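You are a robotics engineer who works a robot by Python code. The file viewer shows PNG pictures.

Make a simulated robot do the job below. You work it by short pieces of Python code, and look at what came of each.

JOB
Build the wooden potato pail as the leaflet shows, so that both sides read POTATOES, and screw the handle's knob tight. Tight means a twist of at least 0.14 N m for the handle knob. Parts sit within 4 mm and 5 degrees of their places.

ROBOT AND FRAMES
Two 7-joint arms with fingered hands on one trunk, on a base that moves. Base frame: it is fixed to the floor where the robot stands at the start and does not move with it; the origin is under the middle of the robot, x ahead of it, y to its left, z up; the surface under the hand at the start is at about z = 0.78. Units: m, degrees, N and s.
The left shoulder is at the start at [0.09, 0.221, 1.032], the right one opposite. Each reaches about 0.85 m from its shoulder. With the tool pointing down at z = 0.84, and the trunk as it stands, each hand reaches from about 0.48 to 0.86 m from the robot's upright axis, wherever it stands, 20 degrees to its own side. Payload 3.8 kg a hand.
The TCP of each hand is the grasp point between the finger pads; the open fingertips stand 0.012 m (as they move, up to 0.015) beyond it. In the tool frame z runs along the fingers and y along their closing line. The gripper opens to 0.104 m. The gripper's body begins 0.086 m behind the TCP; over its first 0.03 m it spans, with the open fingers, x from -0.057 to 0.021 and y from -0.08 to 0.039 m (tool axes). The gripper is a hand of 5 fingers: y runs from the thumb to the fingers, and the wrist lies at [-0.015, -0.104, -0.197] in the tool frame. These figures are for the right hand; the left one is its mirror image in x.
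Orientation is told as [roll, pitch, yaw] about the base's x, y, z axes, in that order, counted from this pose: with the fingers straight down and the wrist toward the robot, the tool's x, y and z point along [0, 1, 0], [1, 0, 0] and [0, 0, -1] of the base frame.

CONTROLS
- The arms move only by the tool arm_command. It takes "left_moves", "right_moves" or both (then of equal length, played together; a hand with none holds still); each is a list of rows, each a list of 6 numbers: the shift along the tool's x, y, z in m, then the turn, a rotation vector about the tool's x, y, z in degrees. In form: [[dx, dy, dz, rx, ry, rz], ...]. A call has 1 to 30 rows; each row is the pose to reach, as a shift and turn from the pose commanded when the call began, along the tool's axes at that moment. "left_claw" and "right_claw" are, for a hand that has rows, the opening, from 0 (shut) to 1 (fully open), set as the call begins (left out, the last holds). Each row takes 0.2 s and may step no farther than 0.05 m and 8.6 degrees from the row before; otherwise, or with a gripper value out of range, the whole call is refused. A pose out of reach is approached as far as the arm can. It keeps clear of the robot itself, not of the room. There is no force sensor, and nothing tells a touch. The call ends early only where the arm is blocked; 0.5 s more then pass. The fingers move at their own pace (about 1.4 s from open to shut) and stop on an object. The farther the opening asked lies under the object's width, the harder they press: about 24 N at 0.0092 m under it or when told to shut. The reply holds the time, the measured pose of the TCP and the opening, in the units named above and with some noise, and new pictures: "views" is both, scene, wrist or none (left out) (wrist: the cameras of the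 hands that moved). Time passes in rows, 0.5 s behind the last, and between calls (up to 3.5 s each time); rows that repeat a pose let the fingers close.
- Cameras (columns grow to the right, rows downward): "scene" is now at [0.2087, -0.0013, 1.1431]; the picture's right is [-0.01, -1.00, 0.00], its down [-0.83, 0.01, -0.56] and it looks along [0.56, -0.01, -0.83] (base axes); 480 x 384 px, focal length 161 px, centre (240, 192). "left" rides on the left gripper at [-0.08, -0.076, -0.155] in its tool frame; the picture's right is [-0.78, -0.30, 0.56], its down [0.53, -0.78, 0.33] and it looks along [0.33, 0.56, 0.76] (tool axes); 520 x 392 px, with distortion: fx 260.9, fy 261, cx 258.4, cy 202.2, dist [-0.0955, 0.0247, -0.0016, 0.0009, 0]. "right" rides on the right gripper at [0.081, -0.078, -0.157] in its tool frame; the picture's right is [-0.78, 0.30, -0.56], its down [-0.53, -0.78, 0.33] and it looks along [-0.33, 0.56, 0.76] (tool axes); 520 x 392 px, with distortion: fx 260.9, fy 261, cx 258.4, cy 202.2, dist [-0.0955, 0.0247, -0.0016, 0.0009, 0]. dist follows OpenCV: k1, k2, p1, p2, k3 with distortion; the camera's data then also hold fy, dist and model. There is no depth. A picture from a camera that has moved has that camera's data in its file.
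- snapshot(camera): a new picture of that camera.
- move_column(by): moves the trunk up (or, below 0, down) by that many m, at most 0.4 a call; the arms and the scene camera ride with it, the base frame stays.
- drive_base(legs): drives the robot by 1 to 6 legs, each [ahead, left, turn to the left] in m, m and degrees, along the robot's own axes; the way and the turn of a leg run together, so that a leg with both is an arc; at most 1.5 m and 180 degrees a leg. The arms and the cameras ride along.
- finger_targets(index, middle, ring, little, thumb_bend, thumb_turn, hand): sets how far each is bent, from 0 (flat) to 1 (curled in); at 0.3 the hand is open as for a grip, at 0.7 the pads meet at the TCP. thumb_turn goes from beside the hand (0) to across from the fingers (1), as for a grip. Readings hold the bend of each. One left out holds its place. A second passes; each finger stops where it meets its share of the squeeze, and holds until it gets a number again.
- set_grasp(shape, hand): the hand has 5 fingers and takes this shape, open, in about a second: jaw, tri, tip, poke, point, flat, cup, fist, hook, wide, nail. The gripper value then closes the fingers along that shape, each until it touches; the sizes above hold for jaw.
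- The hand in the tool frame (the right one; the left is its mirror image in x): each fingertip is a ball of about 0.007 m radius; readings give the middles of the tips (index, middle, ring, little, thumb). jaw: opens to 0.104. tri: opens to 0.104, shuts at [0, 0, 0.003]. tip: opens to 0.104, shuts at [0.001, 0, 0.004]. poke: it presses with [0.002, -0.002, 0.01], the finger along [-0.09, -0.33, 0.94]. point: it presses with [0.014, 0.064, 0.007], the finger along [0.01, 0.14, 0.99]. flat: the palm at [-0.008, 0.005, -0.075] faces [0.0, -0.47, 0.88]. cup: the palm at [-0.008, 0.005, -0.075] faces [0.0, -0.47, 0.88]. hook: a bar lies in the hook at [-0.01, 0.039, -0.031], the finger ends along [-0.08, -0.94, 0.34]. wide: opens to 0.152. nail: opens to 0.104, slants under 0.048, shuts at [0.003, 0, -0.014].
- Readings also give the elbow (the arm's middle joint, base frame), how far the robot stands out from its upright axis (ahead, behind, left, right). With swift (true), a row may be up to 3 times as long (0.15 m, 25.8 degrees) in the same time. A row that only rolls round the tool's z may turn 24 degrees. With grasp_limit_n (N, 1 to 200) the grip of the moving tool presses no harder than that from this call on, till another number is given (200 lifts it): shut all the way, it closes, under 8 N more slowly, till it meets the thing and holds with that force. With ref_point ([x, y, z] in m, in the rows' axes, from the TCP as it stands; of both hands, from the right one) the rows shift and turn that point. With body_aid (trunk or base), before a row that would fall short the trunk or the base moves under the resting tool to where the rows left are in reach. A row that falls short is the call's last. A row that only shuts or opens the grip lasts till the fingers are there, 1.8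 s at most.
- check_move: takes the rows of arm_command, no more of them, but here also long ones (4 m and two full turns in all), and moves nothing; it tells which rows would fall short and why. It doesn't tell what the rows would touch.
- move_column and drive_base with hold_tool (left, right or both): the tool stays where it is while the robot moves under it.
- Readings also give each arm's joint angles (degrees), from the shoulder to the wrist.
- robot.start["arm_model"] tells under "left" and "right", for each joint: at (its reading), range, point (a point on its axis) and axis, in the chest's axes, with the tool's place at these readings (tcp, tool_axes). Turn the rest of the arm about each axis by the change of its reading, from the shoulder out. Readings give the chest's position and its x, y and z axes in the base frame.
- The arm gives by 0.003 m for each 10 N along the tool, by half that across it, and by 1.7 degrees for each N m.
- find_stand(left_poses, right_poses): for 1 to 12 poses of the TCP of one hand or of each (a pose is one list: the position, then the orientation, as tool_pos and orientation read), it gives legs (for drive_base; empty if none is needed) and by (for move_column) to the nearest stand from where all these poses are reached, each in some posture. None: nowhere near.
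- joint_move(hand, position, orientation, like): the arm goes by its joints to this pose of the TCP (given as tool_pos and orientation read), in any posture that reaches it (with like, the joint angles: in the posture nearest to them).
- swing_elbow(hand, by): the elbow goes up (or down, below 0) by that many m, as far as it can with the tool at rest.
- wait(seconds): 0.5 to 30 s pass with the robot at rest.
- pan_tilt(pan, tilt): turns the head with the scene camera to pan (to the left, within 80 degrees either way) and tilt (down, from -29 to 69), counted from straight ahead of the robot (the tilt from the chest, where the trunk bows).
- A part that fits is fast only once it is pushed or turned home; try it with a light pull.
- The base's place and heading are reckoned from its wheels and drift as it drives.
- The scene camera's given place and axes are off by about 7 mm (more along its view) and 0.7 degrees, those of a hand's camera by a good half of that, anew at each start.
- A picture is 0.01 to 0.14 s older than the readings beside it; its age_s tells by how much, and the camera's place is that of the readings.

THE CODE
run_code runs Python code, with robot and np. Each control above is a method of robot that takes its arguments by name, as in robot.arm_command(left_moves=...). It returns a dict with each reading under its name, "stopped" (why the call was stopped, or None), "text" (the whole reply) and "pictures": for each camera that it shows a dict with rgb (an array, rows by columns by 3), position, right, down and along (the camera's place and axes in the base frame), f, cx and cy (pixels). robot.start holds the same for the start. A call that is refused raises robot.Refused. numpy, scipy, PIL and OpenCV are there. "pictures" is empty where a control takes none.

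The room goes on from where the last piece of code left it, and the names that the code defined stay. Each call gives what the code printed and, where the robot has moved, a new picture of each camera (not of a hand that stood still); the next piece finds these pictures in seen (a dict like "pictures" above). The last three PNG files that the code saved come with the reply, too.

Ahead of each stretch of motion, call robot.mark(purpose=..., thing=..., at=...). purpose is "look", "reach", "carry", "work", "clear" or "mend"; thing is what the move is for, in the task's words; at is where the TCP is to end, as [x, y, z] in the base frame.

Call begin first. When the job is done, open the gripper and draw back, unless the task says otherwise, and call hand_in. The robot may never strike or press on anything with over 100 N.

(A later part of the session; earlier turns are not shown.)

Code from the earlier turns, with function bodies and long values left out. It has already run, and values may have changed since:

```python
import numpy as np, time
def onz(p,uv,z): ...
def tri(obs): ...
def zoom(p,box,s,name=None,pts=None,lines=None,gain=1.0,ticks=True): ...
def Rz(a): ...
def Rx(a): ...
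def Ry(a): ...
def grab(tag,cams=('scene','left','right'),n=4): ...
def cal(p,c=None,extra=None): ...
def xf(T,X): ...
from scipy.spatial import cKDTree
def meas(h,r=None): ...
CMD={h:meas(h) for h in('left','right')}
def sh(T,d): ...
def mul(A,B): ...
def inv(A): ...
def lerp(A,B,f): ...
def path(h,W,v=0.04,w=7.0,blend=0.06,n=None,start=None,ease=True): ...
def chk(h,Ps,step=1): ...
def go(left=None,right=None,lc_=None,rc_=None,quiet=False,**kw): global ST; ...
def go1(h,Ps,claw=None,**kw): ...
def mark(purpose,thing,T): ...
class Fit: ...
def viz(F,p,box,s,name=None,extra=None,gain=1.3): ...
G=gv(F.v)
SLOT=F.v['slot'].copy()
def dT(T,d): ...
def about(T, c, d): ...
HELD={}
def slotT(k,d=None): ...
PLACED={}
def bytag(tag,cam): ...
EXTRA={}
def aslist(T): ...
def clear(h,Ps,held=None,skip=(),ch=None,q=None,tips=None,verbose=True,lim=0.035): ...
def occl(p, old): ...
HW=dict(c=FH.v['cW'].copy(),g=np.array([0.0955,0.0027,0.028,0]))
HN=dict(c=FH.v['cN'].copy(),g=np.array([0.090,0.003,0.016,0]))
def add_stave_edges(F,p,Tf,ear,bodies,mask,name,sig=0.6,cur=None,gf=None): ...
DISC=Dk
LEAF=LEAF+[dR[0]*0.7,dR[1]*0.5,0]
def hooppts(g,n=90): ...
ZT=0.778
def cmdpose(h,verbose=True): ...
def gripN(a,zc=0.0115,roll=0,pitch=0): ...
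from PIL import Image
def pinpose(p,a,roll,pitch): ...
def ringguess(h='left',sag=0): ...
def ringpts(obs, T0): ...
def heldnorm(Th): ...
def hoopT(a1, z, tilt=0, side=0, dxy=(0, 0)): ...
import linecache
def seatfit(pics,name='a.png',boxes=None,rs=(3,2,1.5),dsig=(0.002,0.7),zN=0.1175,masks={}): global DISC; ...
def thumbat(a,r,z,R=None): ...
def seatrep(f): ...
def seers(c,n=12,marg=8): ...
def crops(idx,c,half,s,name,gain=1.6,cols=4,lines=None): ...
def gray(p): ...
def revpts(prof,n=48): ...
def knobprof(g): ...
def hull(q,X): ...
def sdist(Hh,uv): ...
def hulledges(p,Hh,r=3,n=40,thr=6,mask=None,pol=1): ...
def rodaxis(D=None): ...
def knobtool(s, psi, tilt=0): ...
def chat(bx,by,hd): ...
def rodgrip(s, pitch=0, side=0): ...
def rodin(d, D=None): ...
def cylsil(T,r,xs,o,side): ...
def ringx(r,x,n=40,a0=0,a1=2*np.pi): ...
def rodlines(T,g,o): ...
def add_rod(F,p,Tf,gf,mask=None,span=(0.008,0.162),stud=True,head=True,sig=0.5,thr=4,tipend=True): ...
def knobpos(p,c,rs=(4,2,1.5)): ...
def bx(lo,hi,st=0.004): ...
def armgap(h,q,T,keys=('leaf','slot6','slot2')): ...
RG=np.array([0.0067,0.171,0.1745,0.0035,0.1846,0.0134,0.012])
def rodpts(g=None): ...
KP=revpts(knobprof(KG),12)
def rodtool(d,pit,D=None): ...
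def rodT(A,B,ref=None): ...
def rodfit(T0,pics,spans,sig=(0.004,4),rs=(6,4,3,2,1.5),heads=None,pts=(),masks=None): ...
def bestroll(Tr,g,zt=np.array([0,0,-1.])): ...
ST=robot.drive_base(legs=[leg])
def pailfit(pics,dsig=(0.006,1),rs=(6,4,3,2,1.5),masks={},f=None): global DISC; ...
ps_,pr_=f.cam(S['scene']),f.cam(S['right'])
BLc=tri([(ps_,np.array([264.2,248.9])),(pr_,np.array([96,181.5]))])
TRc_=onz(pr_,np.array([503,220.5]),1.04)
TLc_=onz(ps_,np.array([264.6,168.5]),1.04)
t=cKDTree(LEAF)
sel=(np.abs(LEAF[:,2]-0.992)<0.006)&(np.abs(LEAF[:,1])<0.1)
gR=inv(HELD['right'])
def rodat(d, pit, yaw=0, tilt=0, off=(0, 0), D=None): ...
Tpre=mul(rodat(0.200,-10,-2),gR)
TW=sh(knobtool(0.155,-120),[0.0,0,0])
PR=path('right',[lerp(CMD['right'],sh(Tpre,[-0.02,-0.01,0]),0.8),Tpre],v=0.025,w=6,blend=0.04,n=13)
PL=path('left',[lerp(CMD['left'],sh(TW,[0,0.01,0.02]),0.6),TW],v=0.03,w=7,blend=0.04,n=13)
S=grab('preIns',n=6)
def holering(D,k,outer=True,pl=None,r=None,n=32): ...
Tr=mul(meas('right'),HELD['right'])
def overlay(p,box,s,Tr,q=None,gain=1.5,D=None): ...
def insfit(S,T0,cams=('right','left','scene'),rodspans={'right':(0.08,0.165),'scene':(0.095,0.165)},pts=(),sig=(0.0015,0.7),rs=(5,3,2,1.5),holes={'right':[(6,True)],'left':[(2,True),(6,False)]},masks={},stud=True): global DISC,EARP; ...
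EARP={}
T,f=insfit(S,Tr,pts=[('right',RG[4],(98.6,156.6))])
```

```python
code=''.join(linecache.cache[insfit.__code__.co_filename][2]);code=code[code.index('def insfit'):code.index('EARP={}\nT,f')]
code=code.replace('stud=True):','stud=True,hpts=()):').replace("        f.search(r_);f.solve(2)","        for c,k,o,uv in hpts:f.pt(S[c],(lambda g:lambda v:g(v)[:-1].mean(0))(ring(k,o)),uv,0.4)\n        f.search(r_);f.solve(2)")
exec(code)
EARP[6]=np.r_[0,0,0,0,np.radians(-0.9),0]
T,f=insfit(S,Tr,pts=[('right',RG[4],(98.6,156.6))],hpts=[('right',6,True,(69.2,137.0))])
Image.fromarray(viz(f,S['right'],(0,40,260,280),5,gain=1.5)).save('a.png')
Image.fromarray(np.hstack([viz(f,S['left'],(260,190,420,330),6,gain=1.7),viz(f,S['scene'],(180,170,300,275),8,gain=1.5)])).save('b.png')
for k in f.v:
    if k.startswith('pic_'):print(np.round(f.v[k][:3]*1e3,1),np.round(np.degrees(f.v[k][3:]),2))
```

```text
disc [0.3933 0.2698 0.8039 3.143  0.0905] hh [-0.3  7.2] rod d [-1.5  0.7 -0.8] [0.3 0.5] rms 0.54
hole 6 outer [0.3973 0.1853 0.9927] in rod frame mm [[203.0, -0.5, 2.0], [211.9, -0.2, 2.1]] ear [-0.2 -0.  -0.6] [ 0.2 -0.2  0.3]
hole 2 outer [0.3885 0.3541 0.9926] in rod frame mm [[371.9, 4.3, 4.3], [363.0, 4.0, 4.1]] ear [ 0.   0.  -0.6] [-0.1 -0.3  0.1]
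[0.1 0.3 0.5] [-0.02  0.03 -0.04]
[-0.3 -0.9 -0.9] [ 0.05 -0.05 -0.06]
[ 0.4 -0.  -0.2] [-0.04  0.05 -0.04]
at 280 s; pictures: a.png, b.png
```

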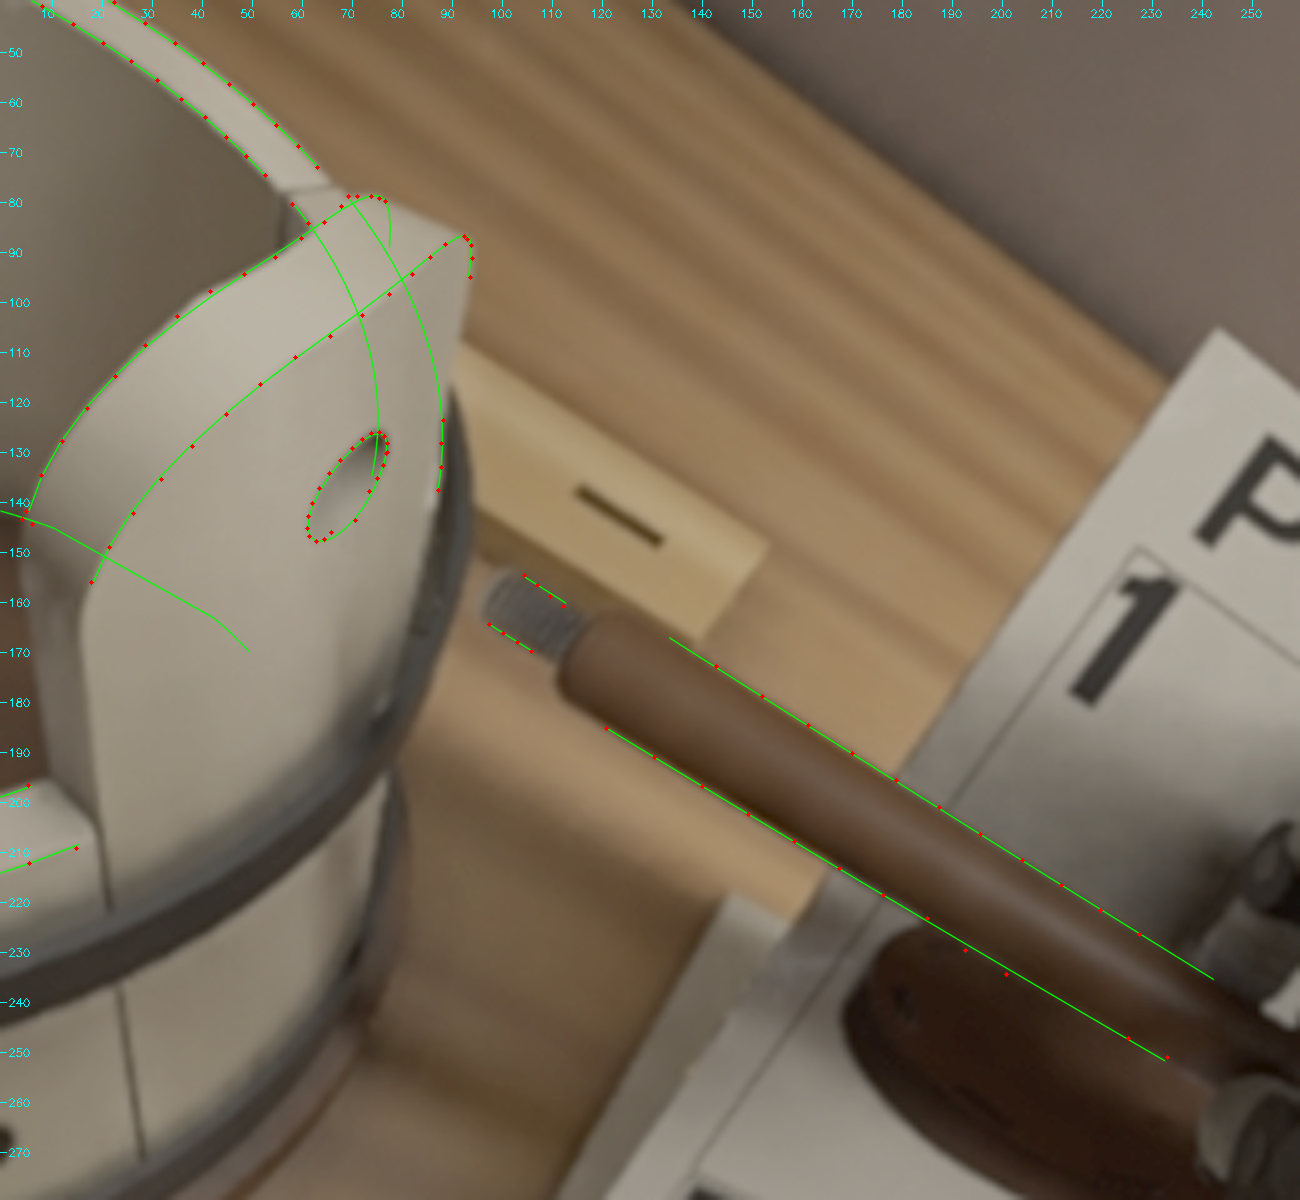

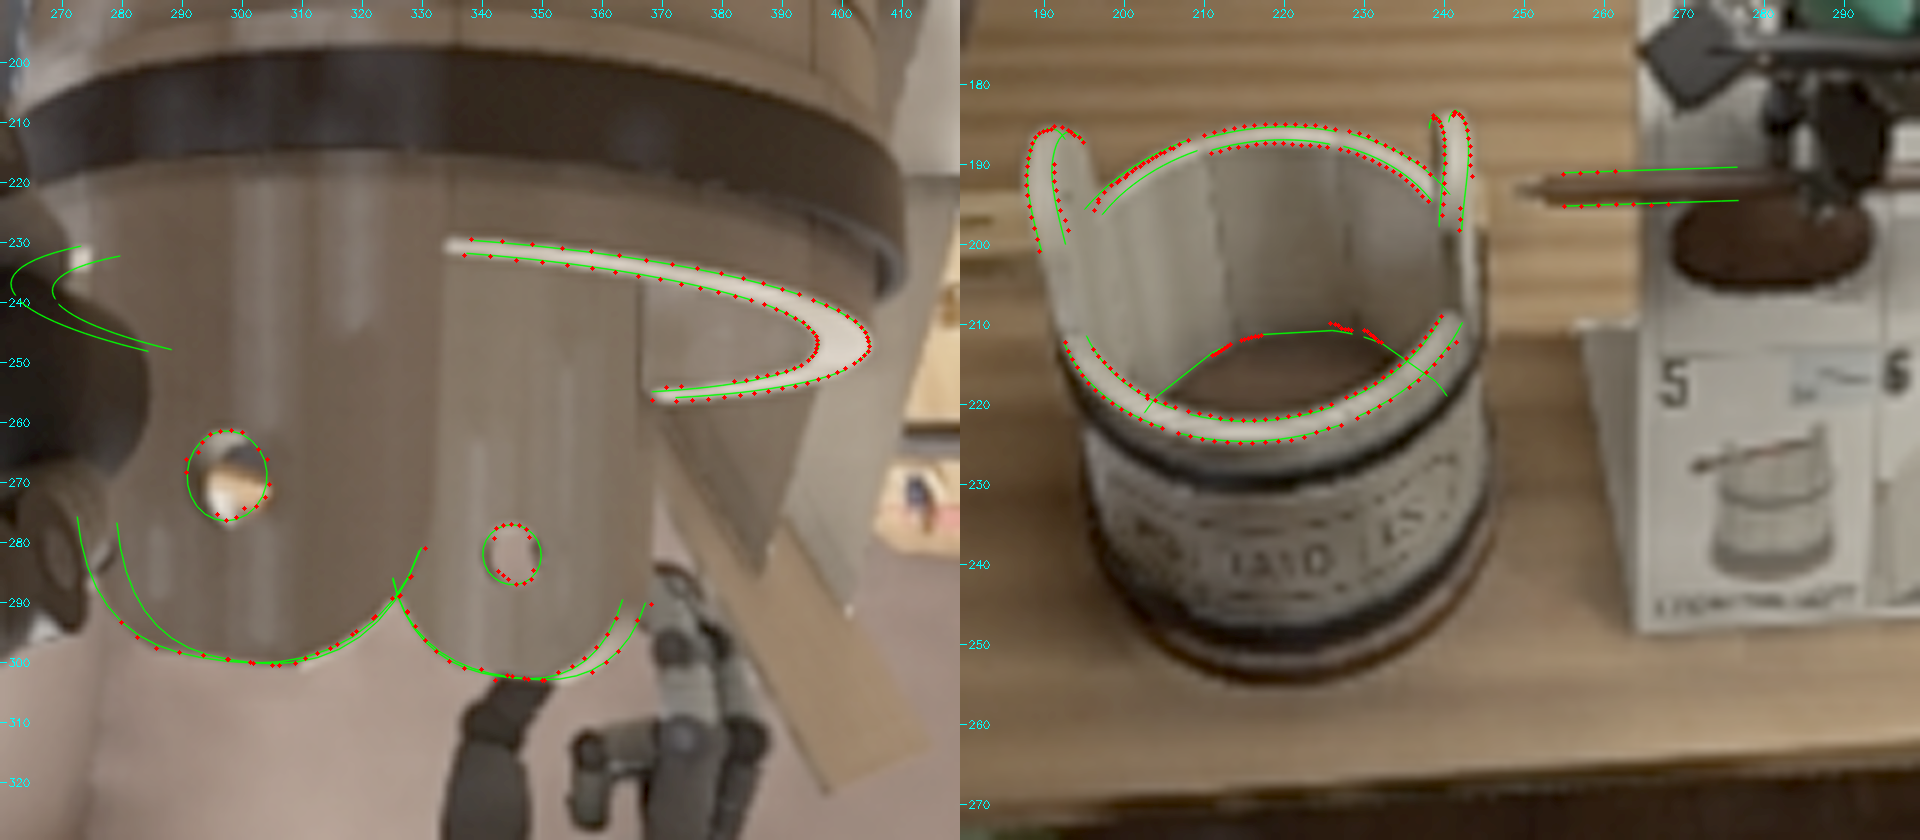

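```python
HELD['right']=mul(inv(meas('right')),T);gR=inv(HELD['right'])
C0=CMD['right'];Rr=T[1]
Ps=path('right',[sh(C0,Rr@[0.010,-0.0005,0.0018]),sh(C0,Rr@[0.050,-0.0003,0.0022])],v=0.007,blend=0.004)
mark('work','handle rod',mul(rodat(0.088,-10),gR))
go1('right',Ps);print(ST['right_fingertips'])
S=grab('ins1',n=6);Tr=mul(meas('right'),HELD['right'])
Image.fromarray(overlay(S['right'],(0,60,340,340),4.2,Tr)).save('a.png')
Image.fromarray(np.hstack([zoom(S['left'],(280,230,400,320),10,gain=1.7),overlay(S['scene'],(180,160,300,272),8,Tr)[:896]][:1])).save('b.png')
overlay(S['scene'],(180,160,300,272),8,Tr);
```

```text
t 283.0 stopped None base [-0.0904, 0.1949, 0.5] chest [-0.1017, 0.1966, 1.2208]
  right [0.3996, 0.0942, 0.9995] [-0.3, -10.0, 0.6] open 0.0082 err mm [ 0.6 -3.7 -0.9] deg [-0.1  0.2 -0.3] q [98.3, 50.0, -101.8, 124.9, 39.6, -73.4, 85.7]
[[0.008, 0.0094, 0.0041], [-0.0078, 0.0099, 0.0041], [-0.0254, -0.0047, -0.0658], [-0.0366, -0.0051, -0.0695], [-0.0017, -0.0136, 0.0031]]
at 283 s; pictures: scene, right, a.png, b.png
```

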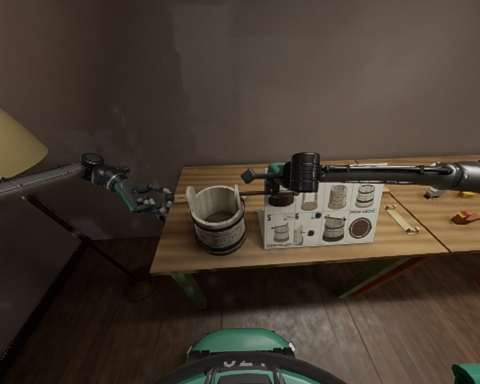

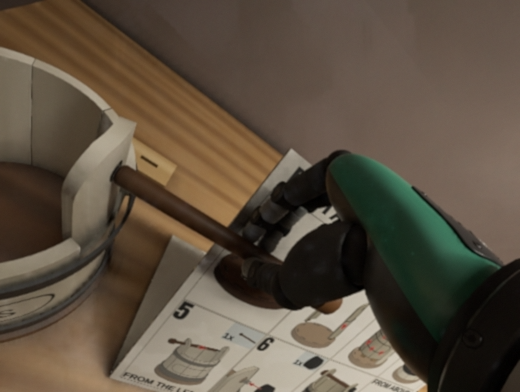

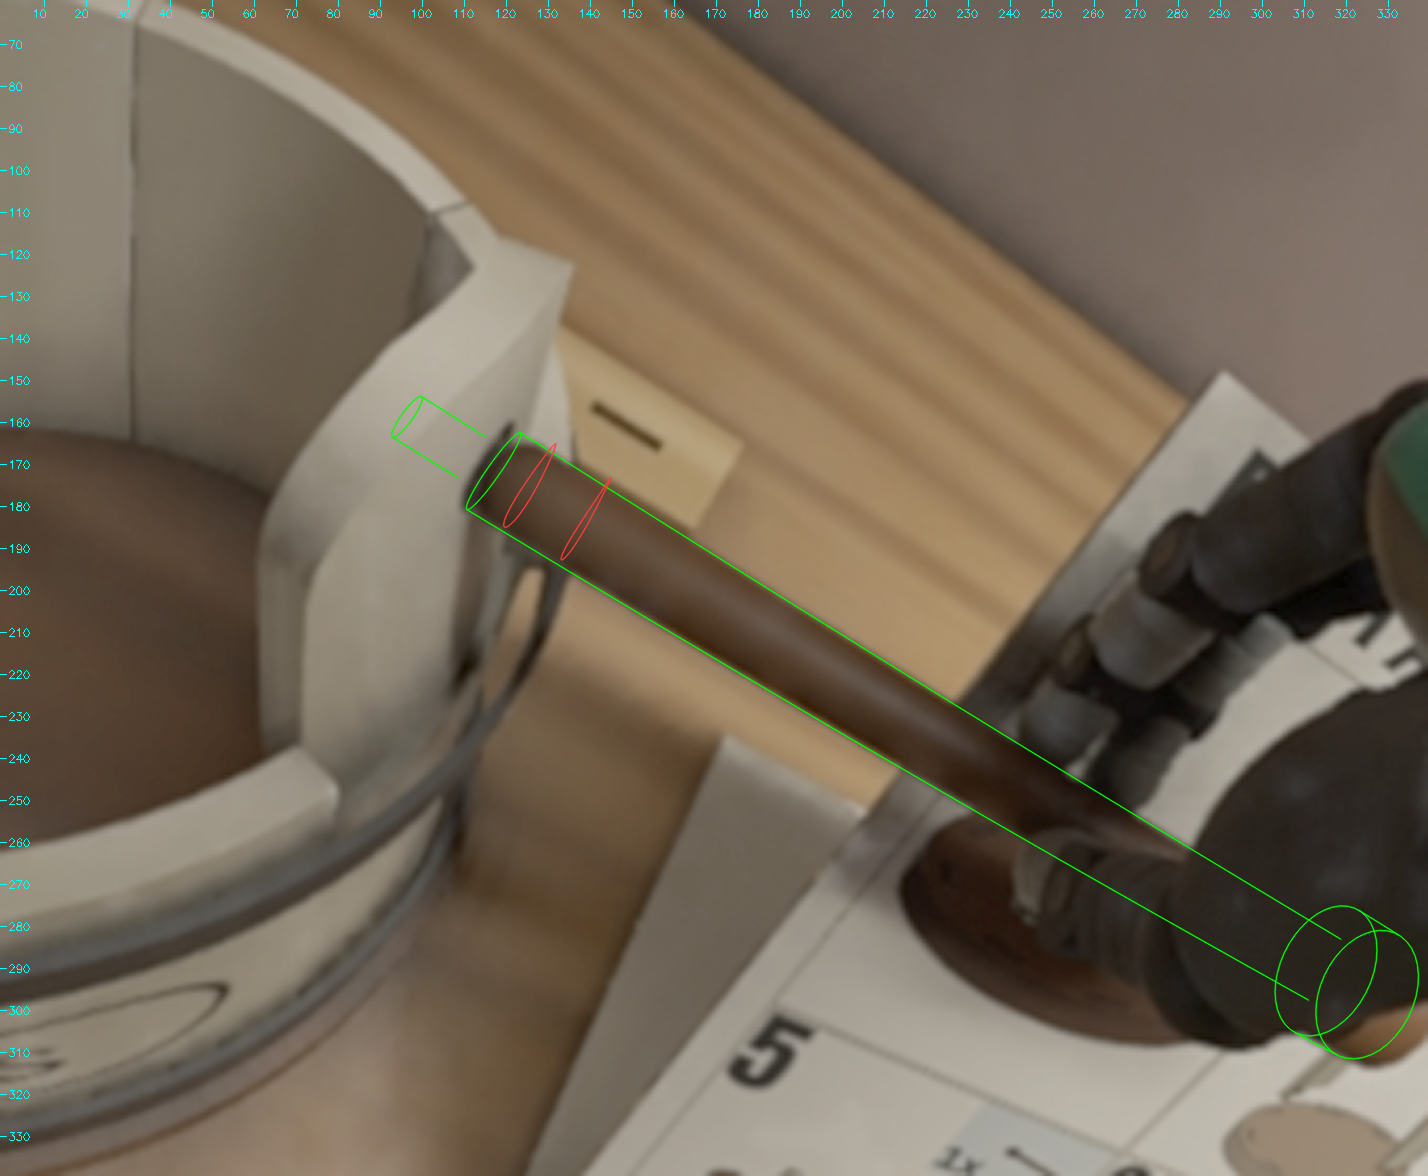

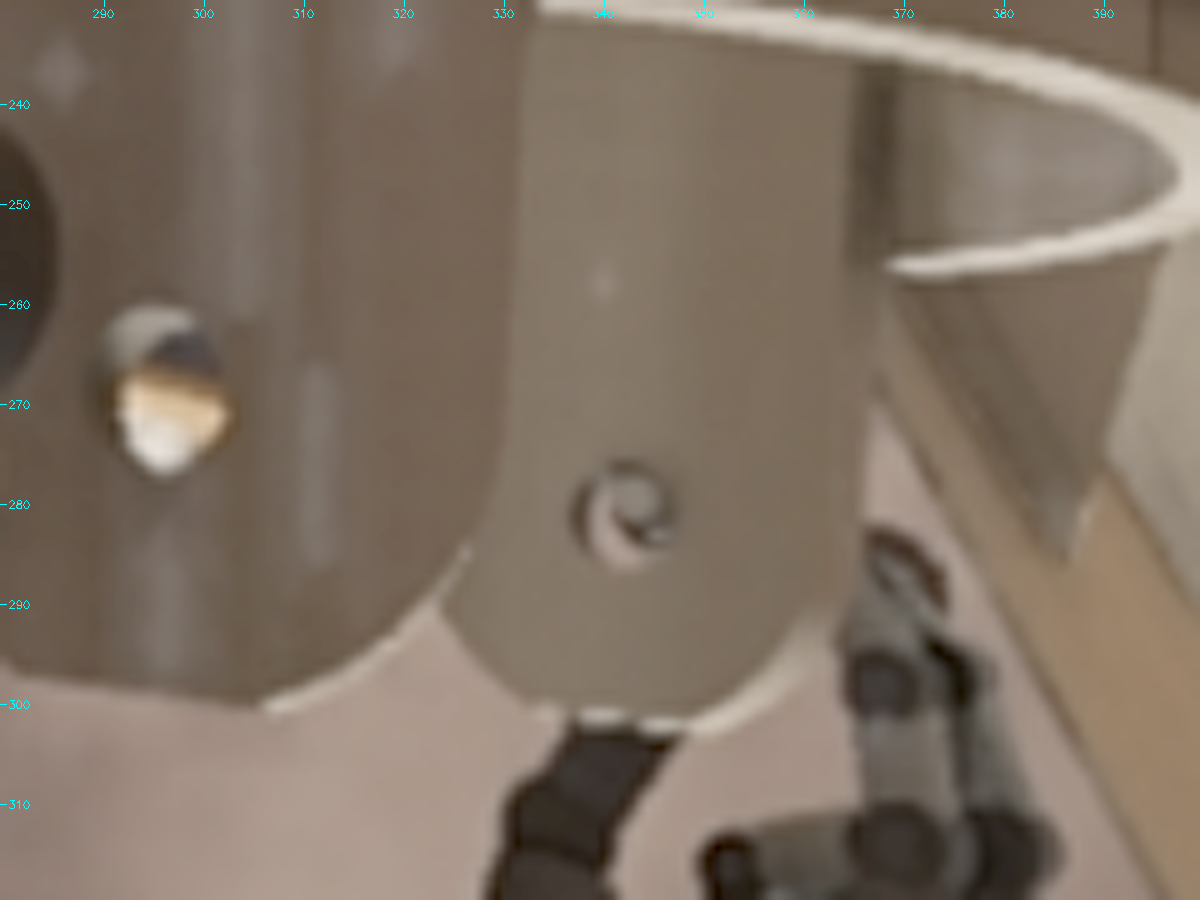

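```python
S=grab('ins1b',n=10);print(ST['t'])
Image.fromarray(np.hstack([zoom(S['right'],(90,140,150,200),15,gain=1.7),zoom(S['left'],(327,266,357,296),30,gain=1.6)])).save('a.png')
A=bytag('preIns','scene');Image.fromarray(np.hstack([zoom(p,(180,170,270,265),10,gain=1.5) for p in(A,S['scene'])])).save('b.png')
A=bytag('preIns','left');Image.fromarray(np.hstack([zoom(p,(250,60,430,320),4.5,gain=1.7) for p in(A,S['left'])])).save('c.png')
```

```text
283.0
at 283 s; pictures: a.png, b.png, c.png
```

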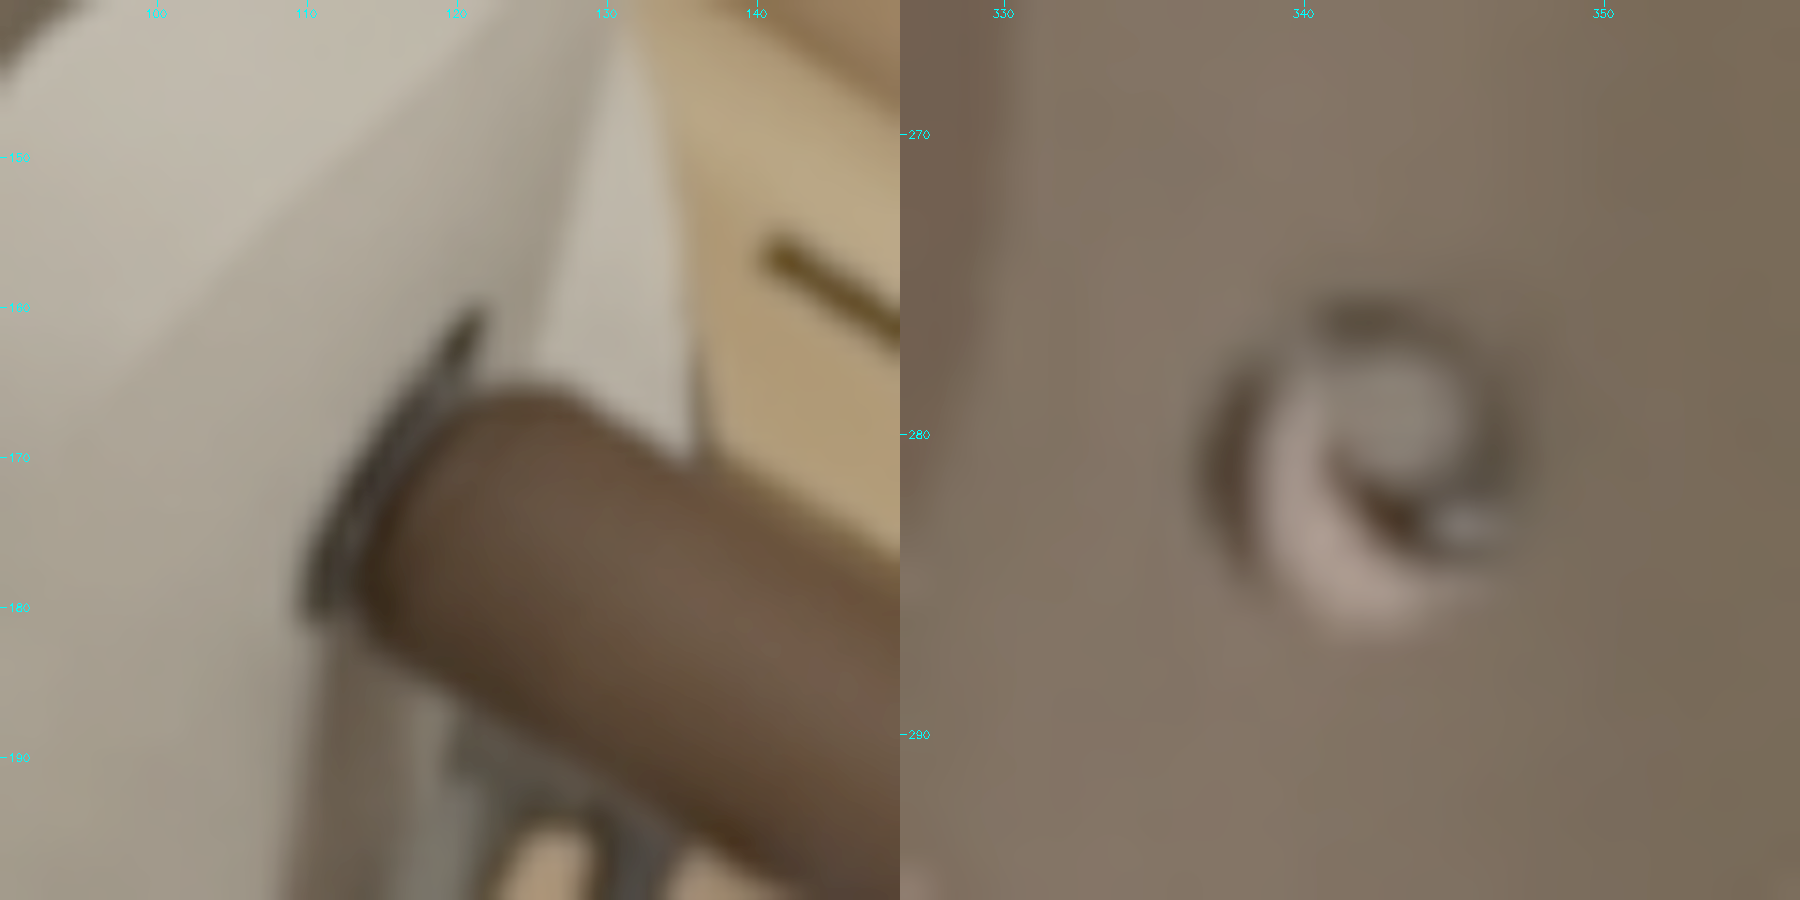

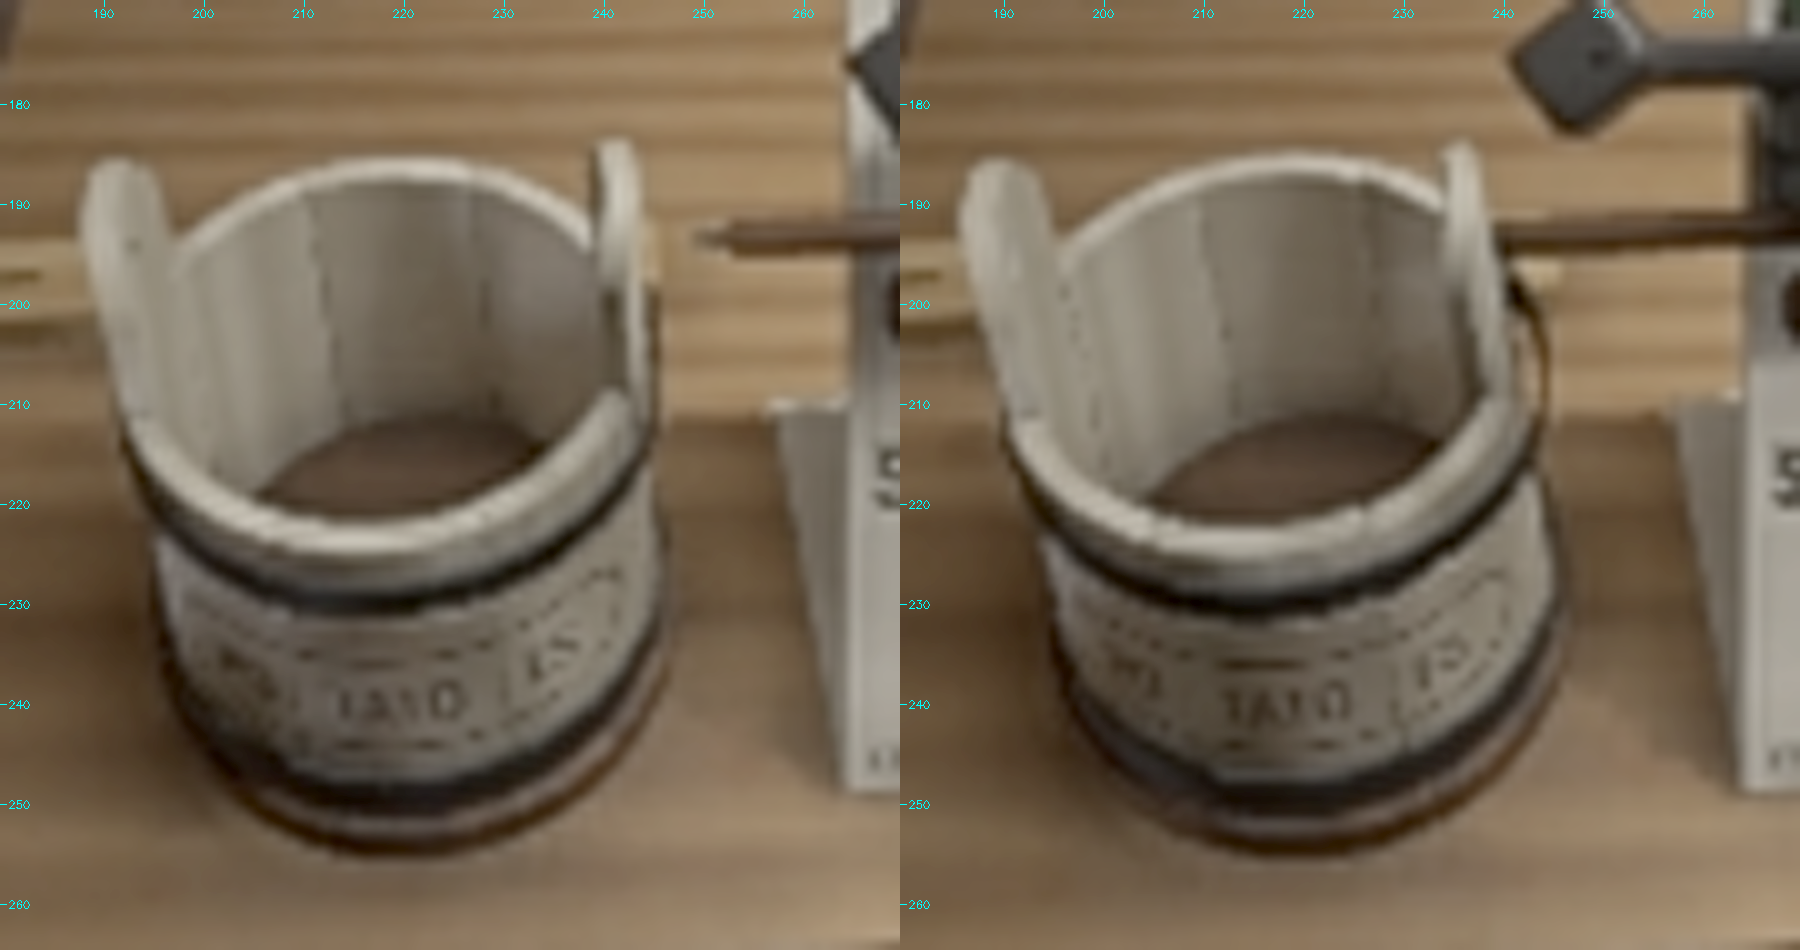

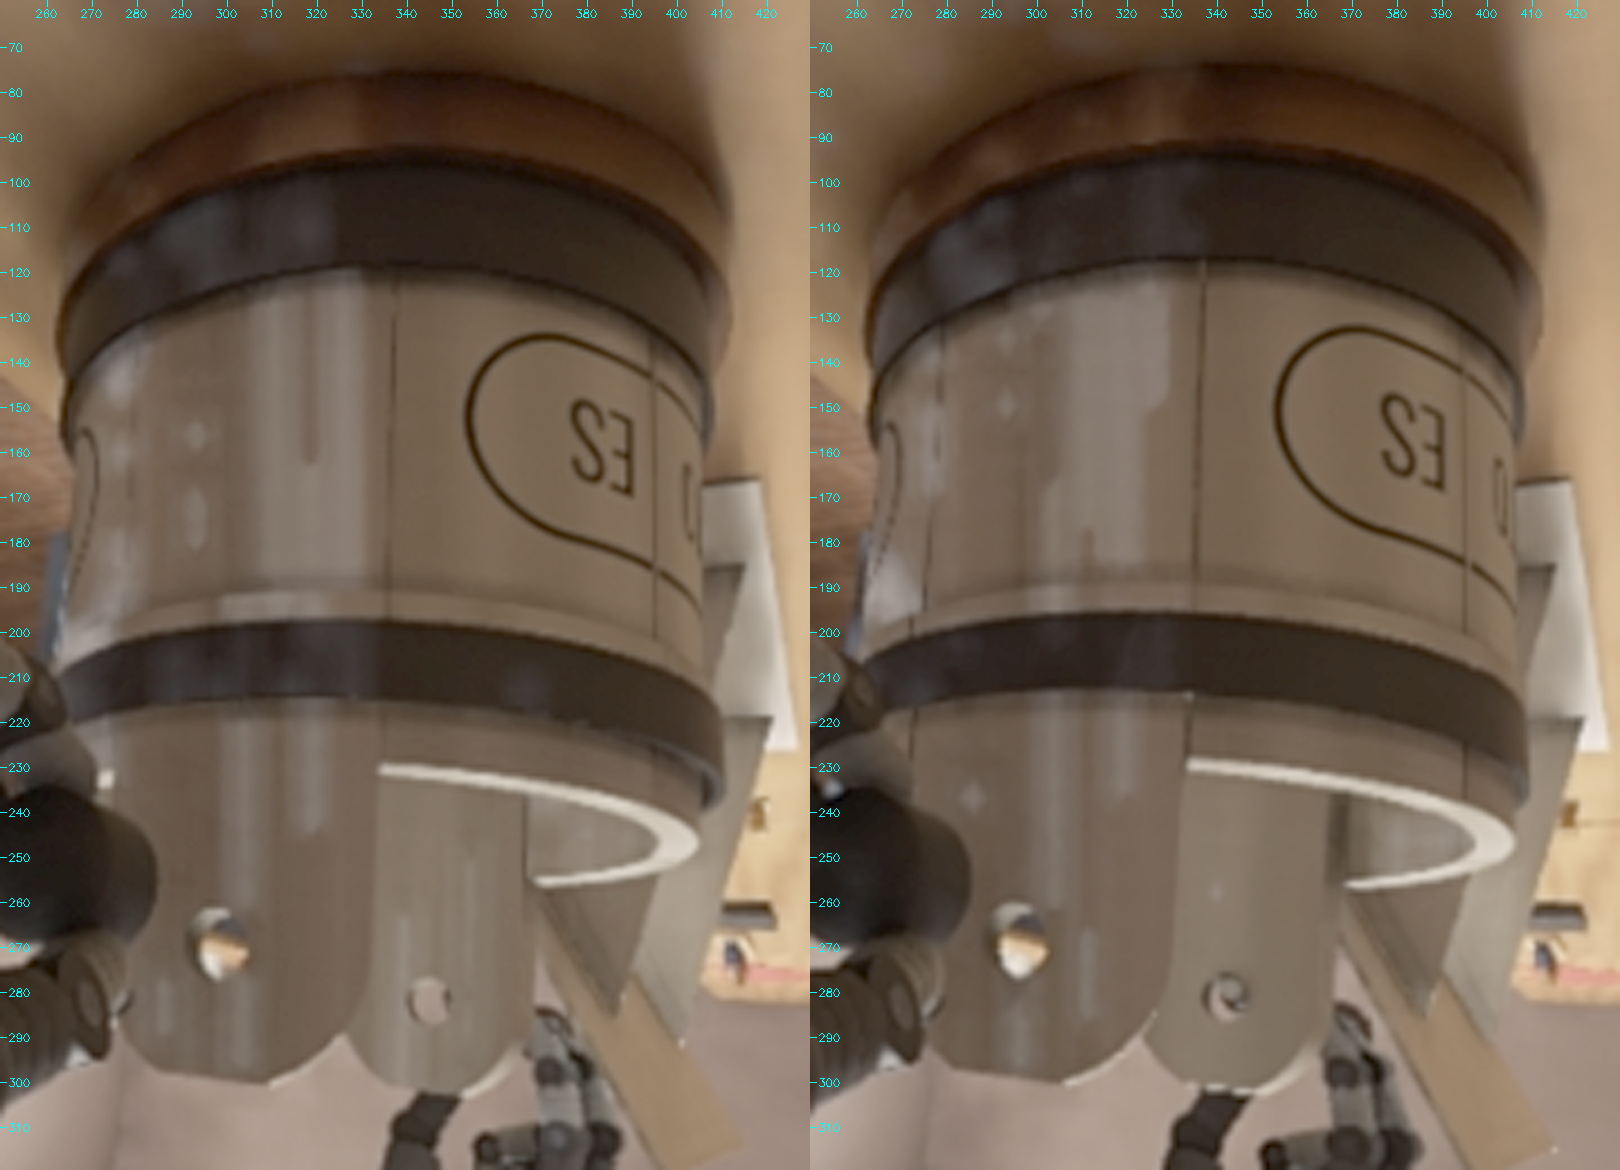

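```python
C0=CMD['right'];u_=Rr[:,0]
Ps=path('right',[sh(C0,-0.008*u_),sh(C0,-0.0225*u_+[-0.0008,0,0.0022])],v=0.005,blend=0.003)
mark('mend','handle rod',Ps[-1])
go1('right',Ps);print(ST['right_fingertips'])
S=grab('ins2',n=8);Tr=mul(meas('right'),HELD['right'])
def looks(S,rb=(60,110,160,210),lb=(327,266,357,296)):
    Image.fromarray(np.hstack([zoom(S['right'],rb,900/(rb[3]-rb[1]),gain=1.7)[:899],zoom(S['left'],lb,900/(lb[3]-lb[1]),gain=1.6)[:899]])).save('a.png')
    A=bytag('preIns','scene');Image.fromarray(np.hstack([zoom(p,(180,170,270,265),10,gain=1.5) for p in(A,S['scene'])])).save('b.png')
looks(S)
A=bytag('preIns','left');Image.fromarray(np.hstack([zoom(p,(250,60,430,320),4.5,gain=1.7) for p in(A,S['left'])])).save('c.png')
```

```text
t 284.7 stopped None base [-0.0904, 0.195, 0.5] chest [-0.1003, 0.1977, 1.2214]
  right [0.3994, 0.0761, 1.0033] [-0.2, -10.0, 0.8] open 0.0037 err mm [0.7 0.7 0.5] deg [-0.   0.2 -0.1] q [98.4, 54.3, -101.6, 126.5, 39.8, -71.5, 83.3]
[[0.009, 0.0081, 0.003], [-0.0092, 0.0088, 0.0033], [-0.0254, -0.0068, -0.0564], [-0.0356, -0.0073, -0.0617], [0.0002, -0.0114, 0.0031]]
at 285 s; pictures: scene, right, a.png, b.png, c.png
```

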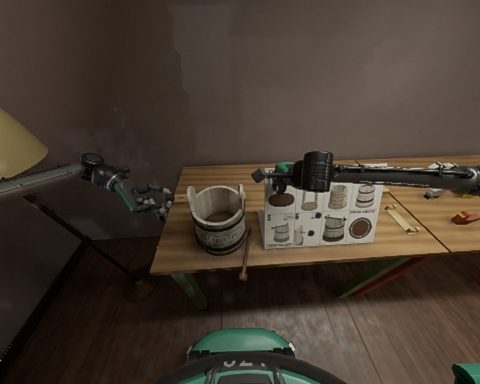

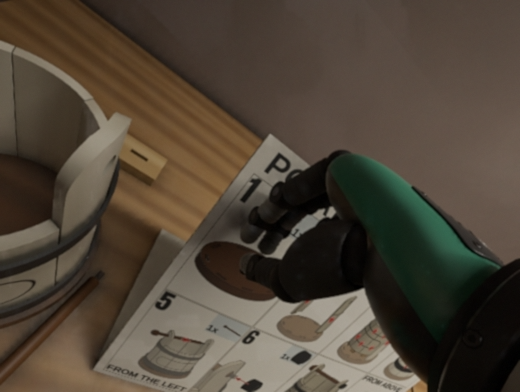

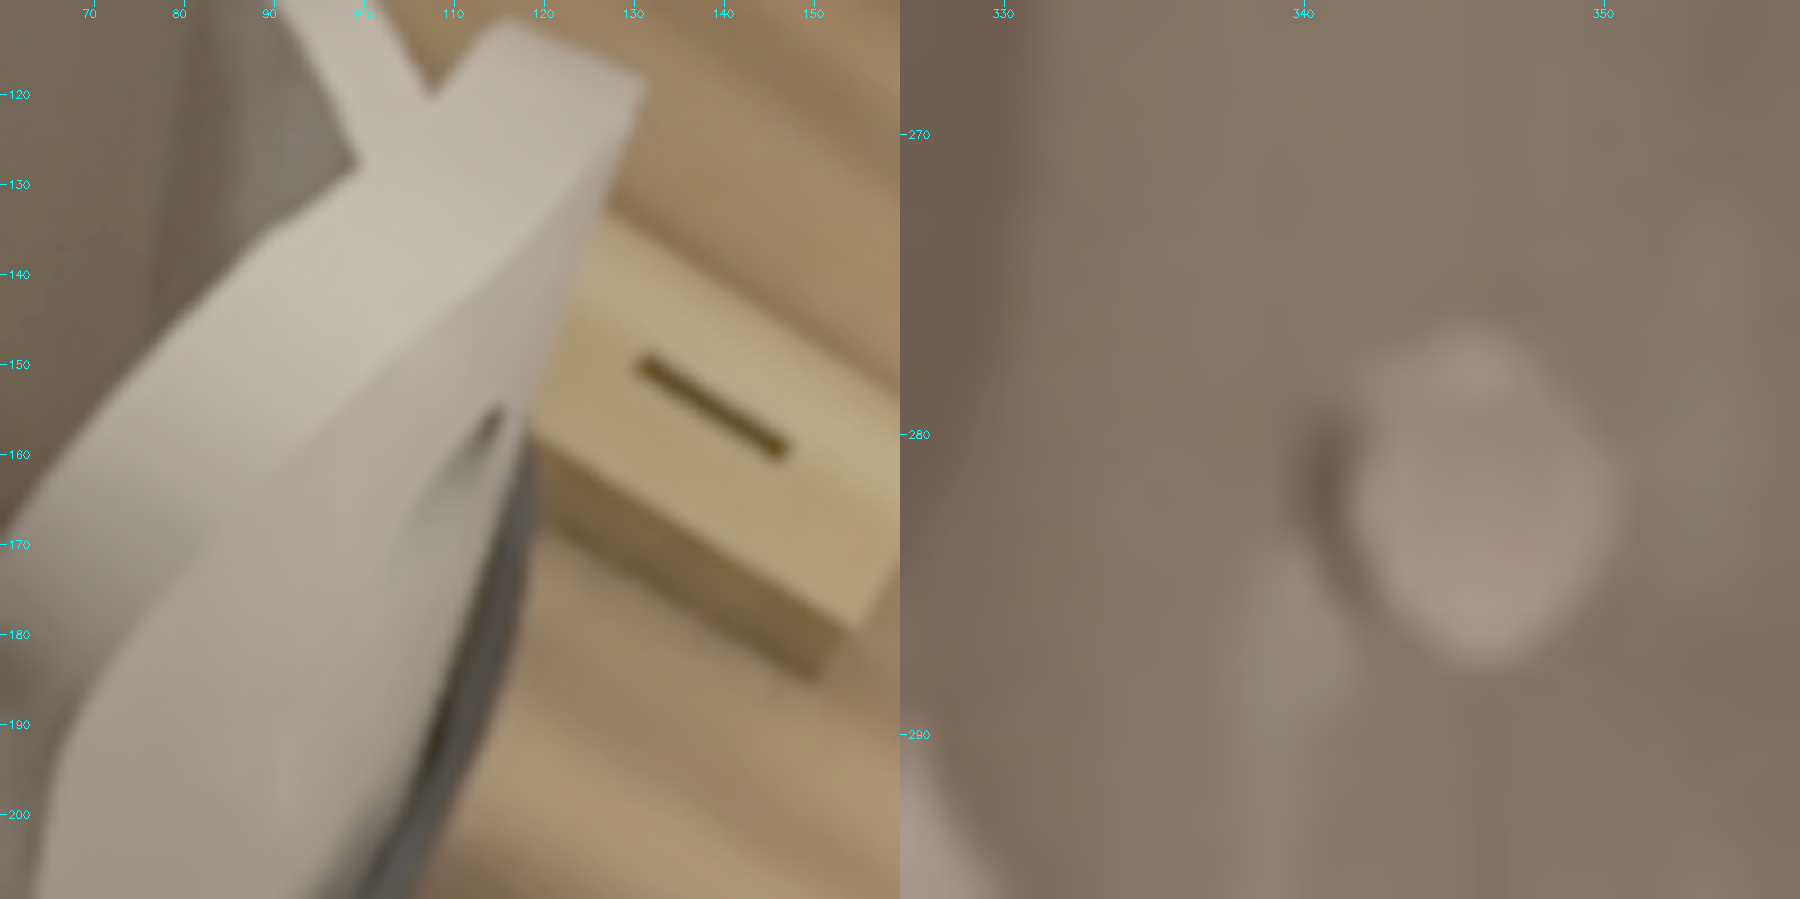

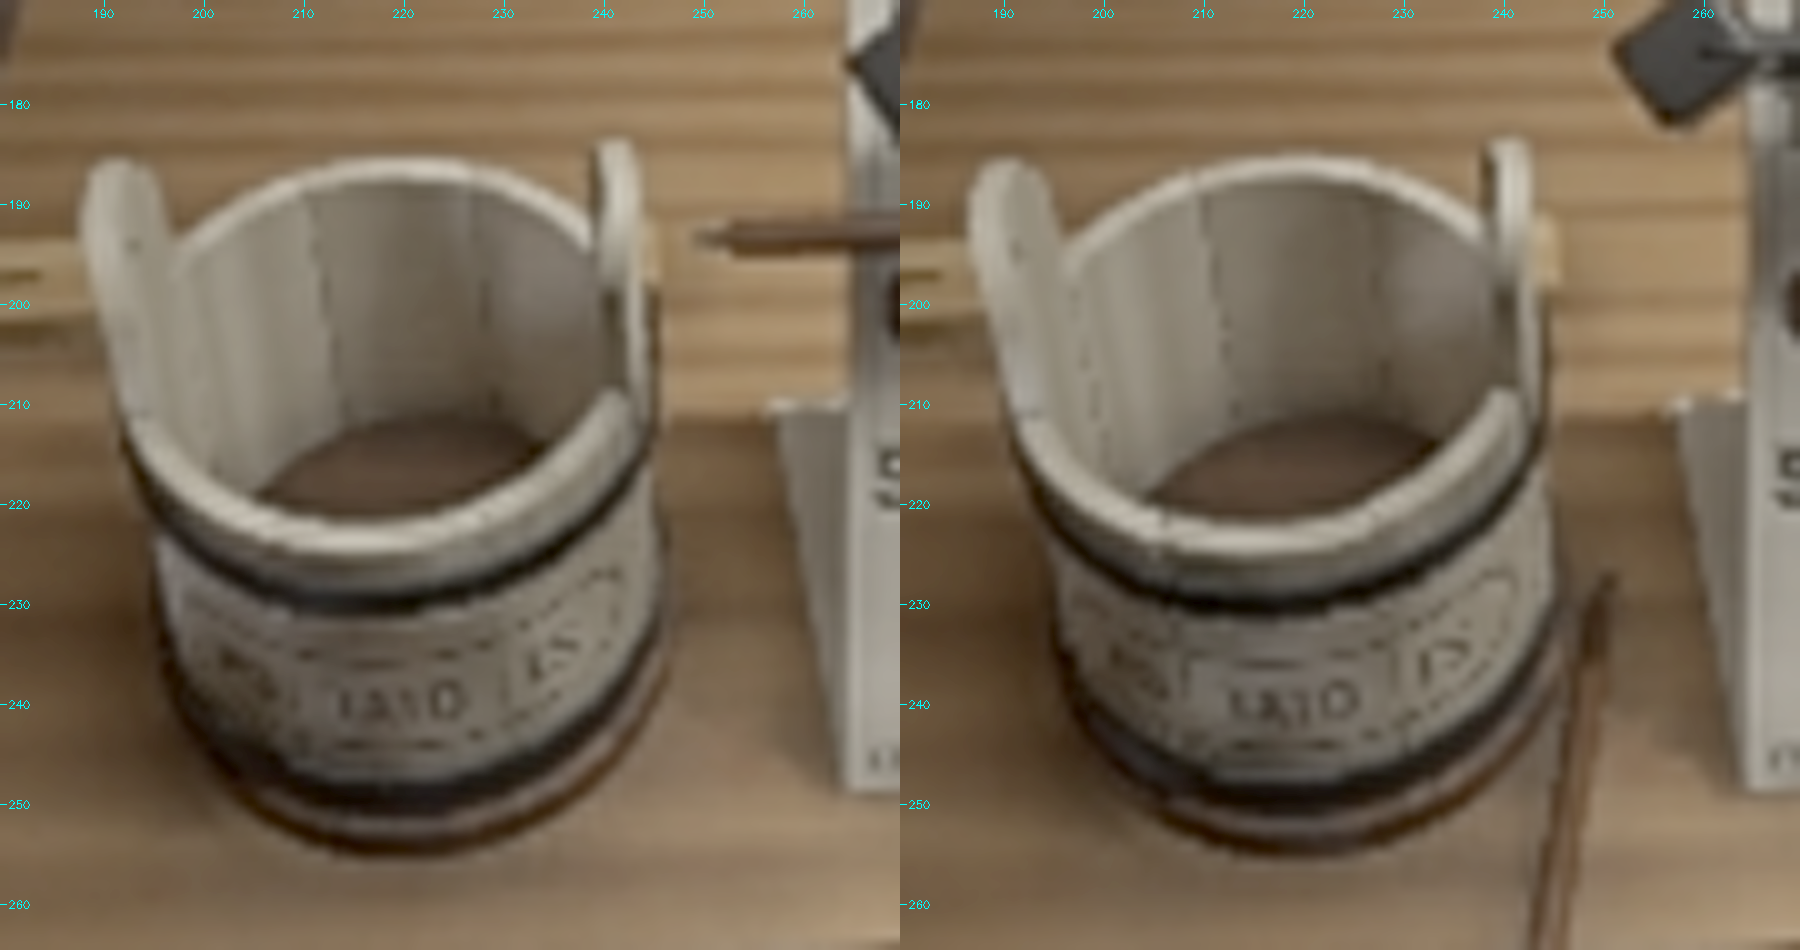

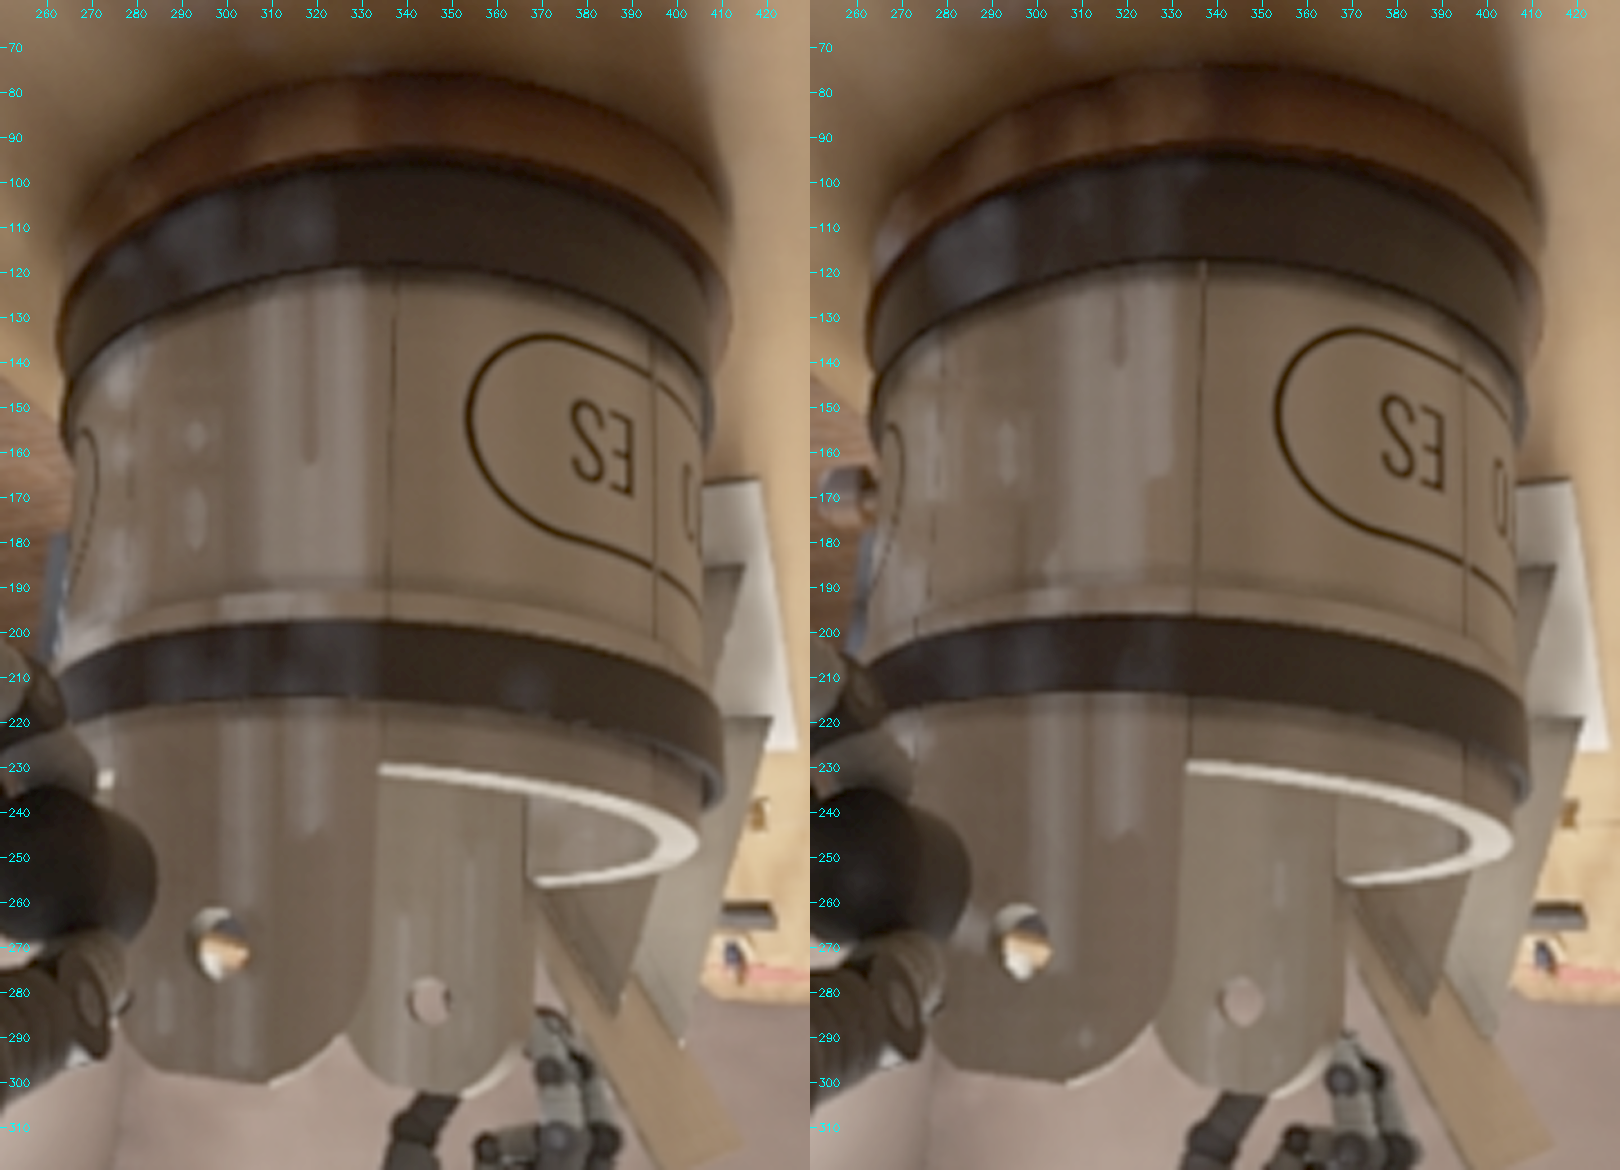

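```python
S=grab('fell',n=6);print(ST['t'])
zoom(S['scene'],(190,200,300,310),9,'a.png',gain=1.6);zoom(S['right'],(0,220,200,392),6,'b.png',gain=1.7);zoom(S['left'],(200,100,330,230),7,'c.png',gain=1.8);
```

```text
284.7
at 285 s; pictures: a.png, b.png, c.png
```

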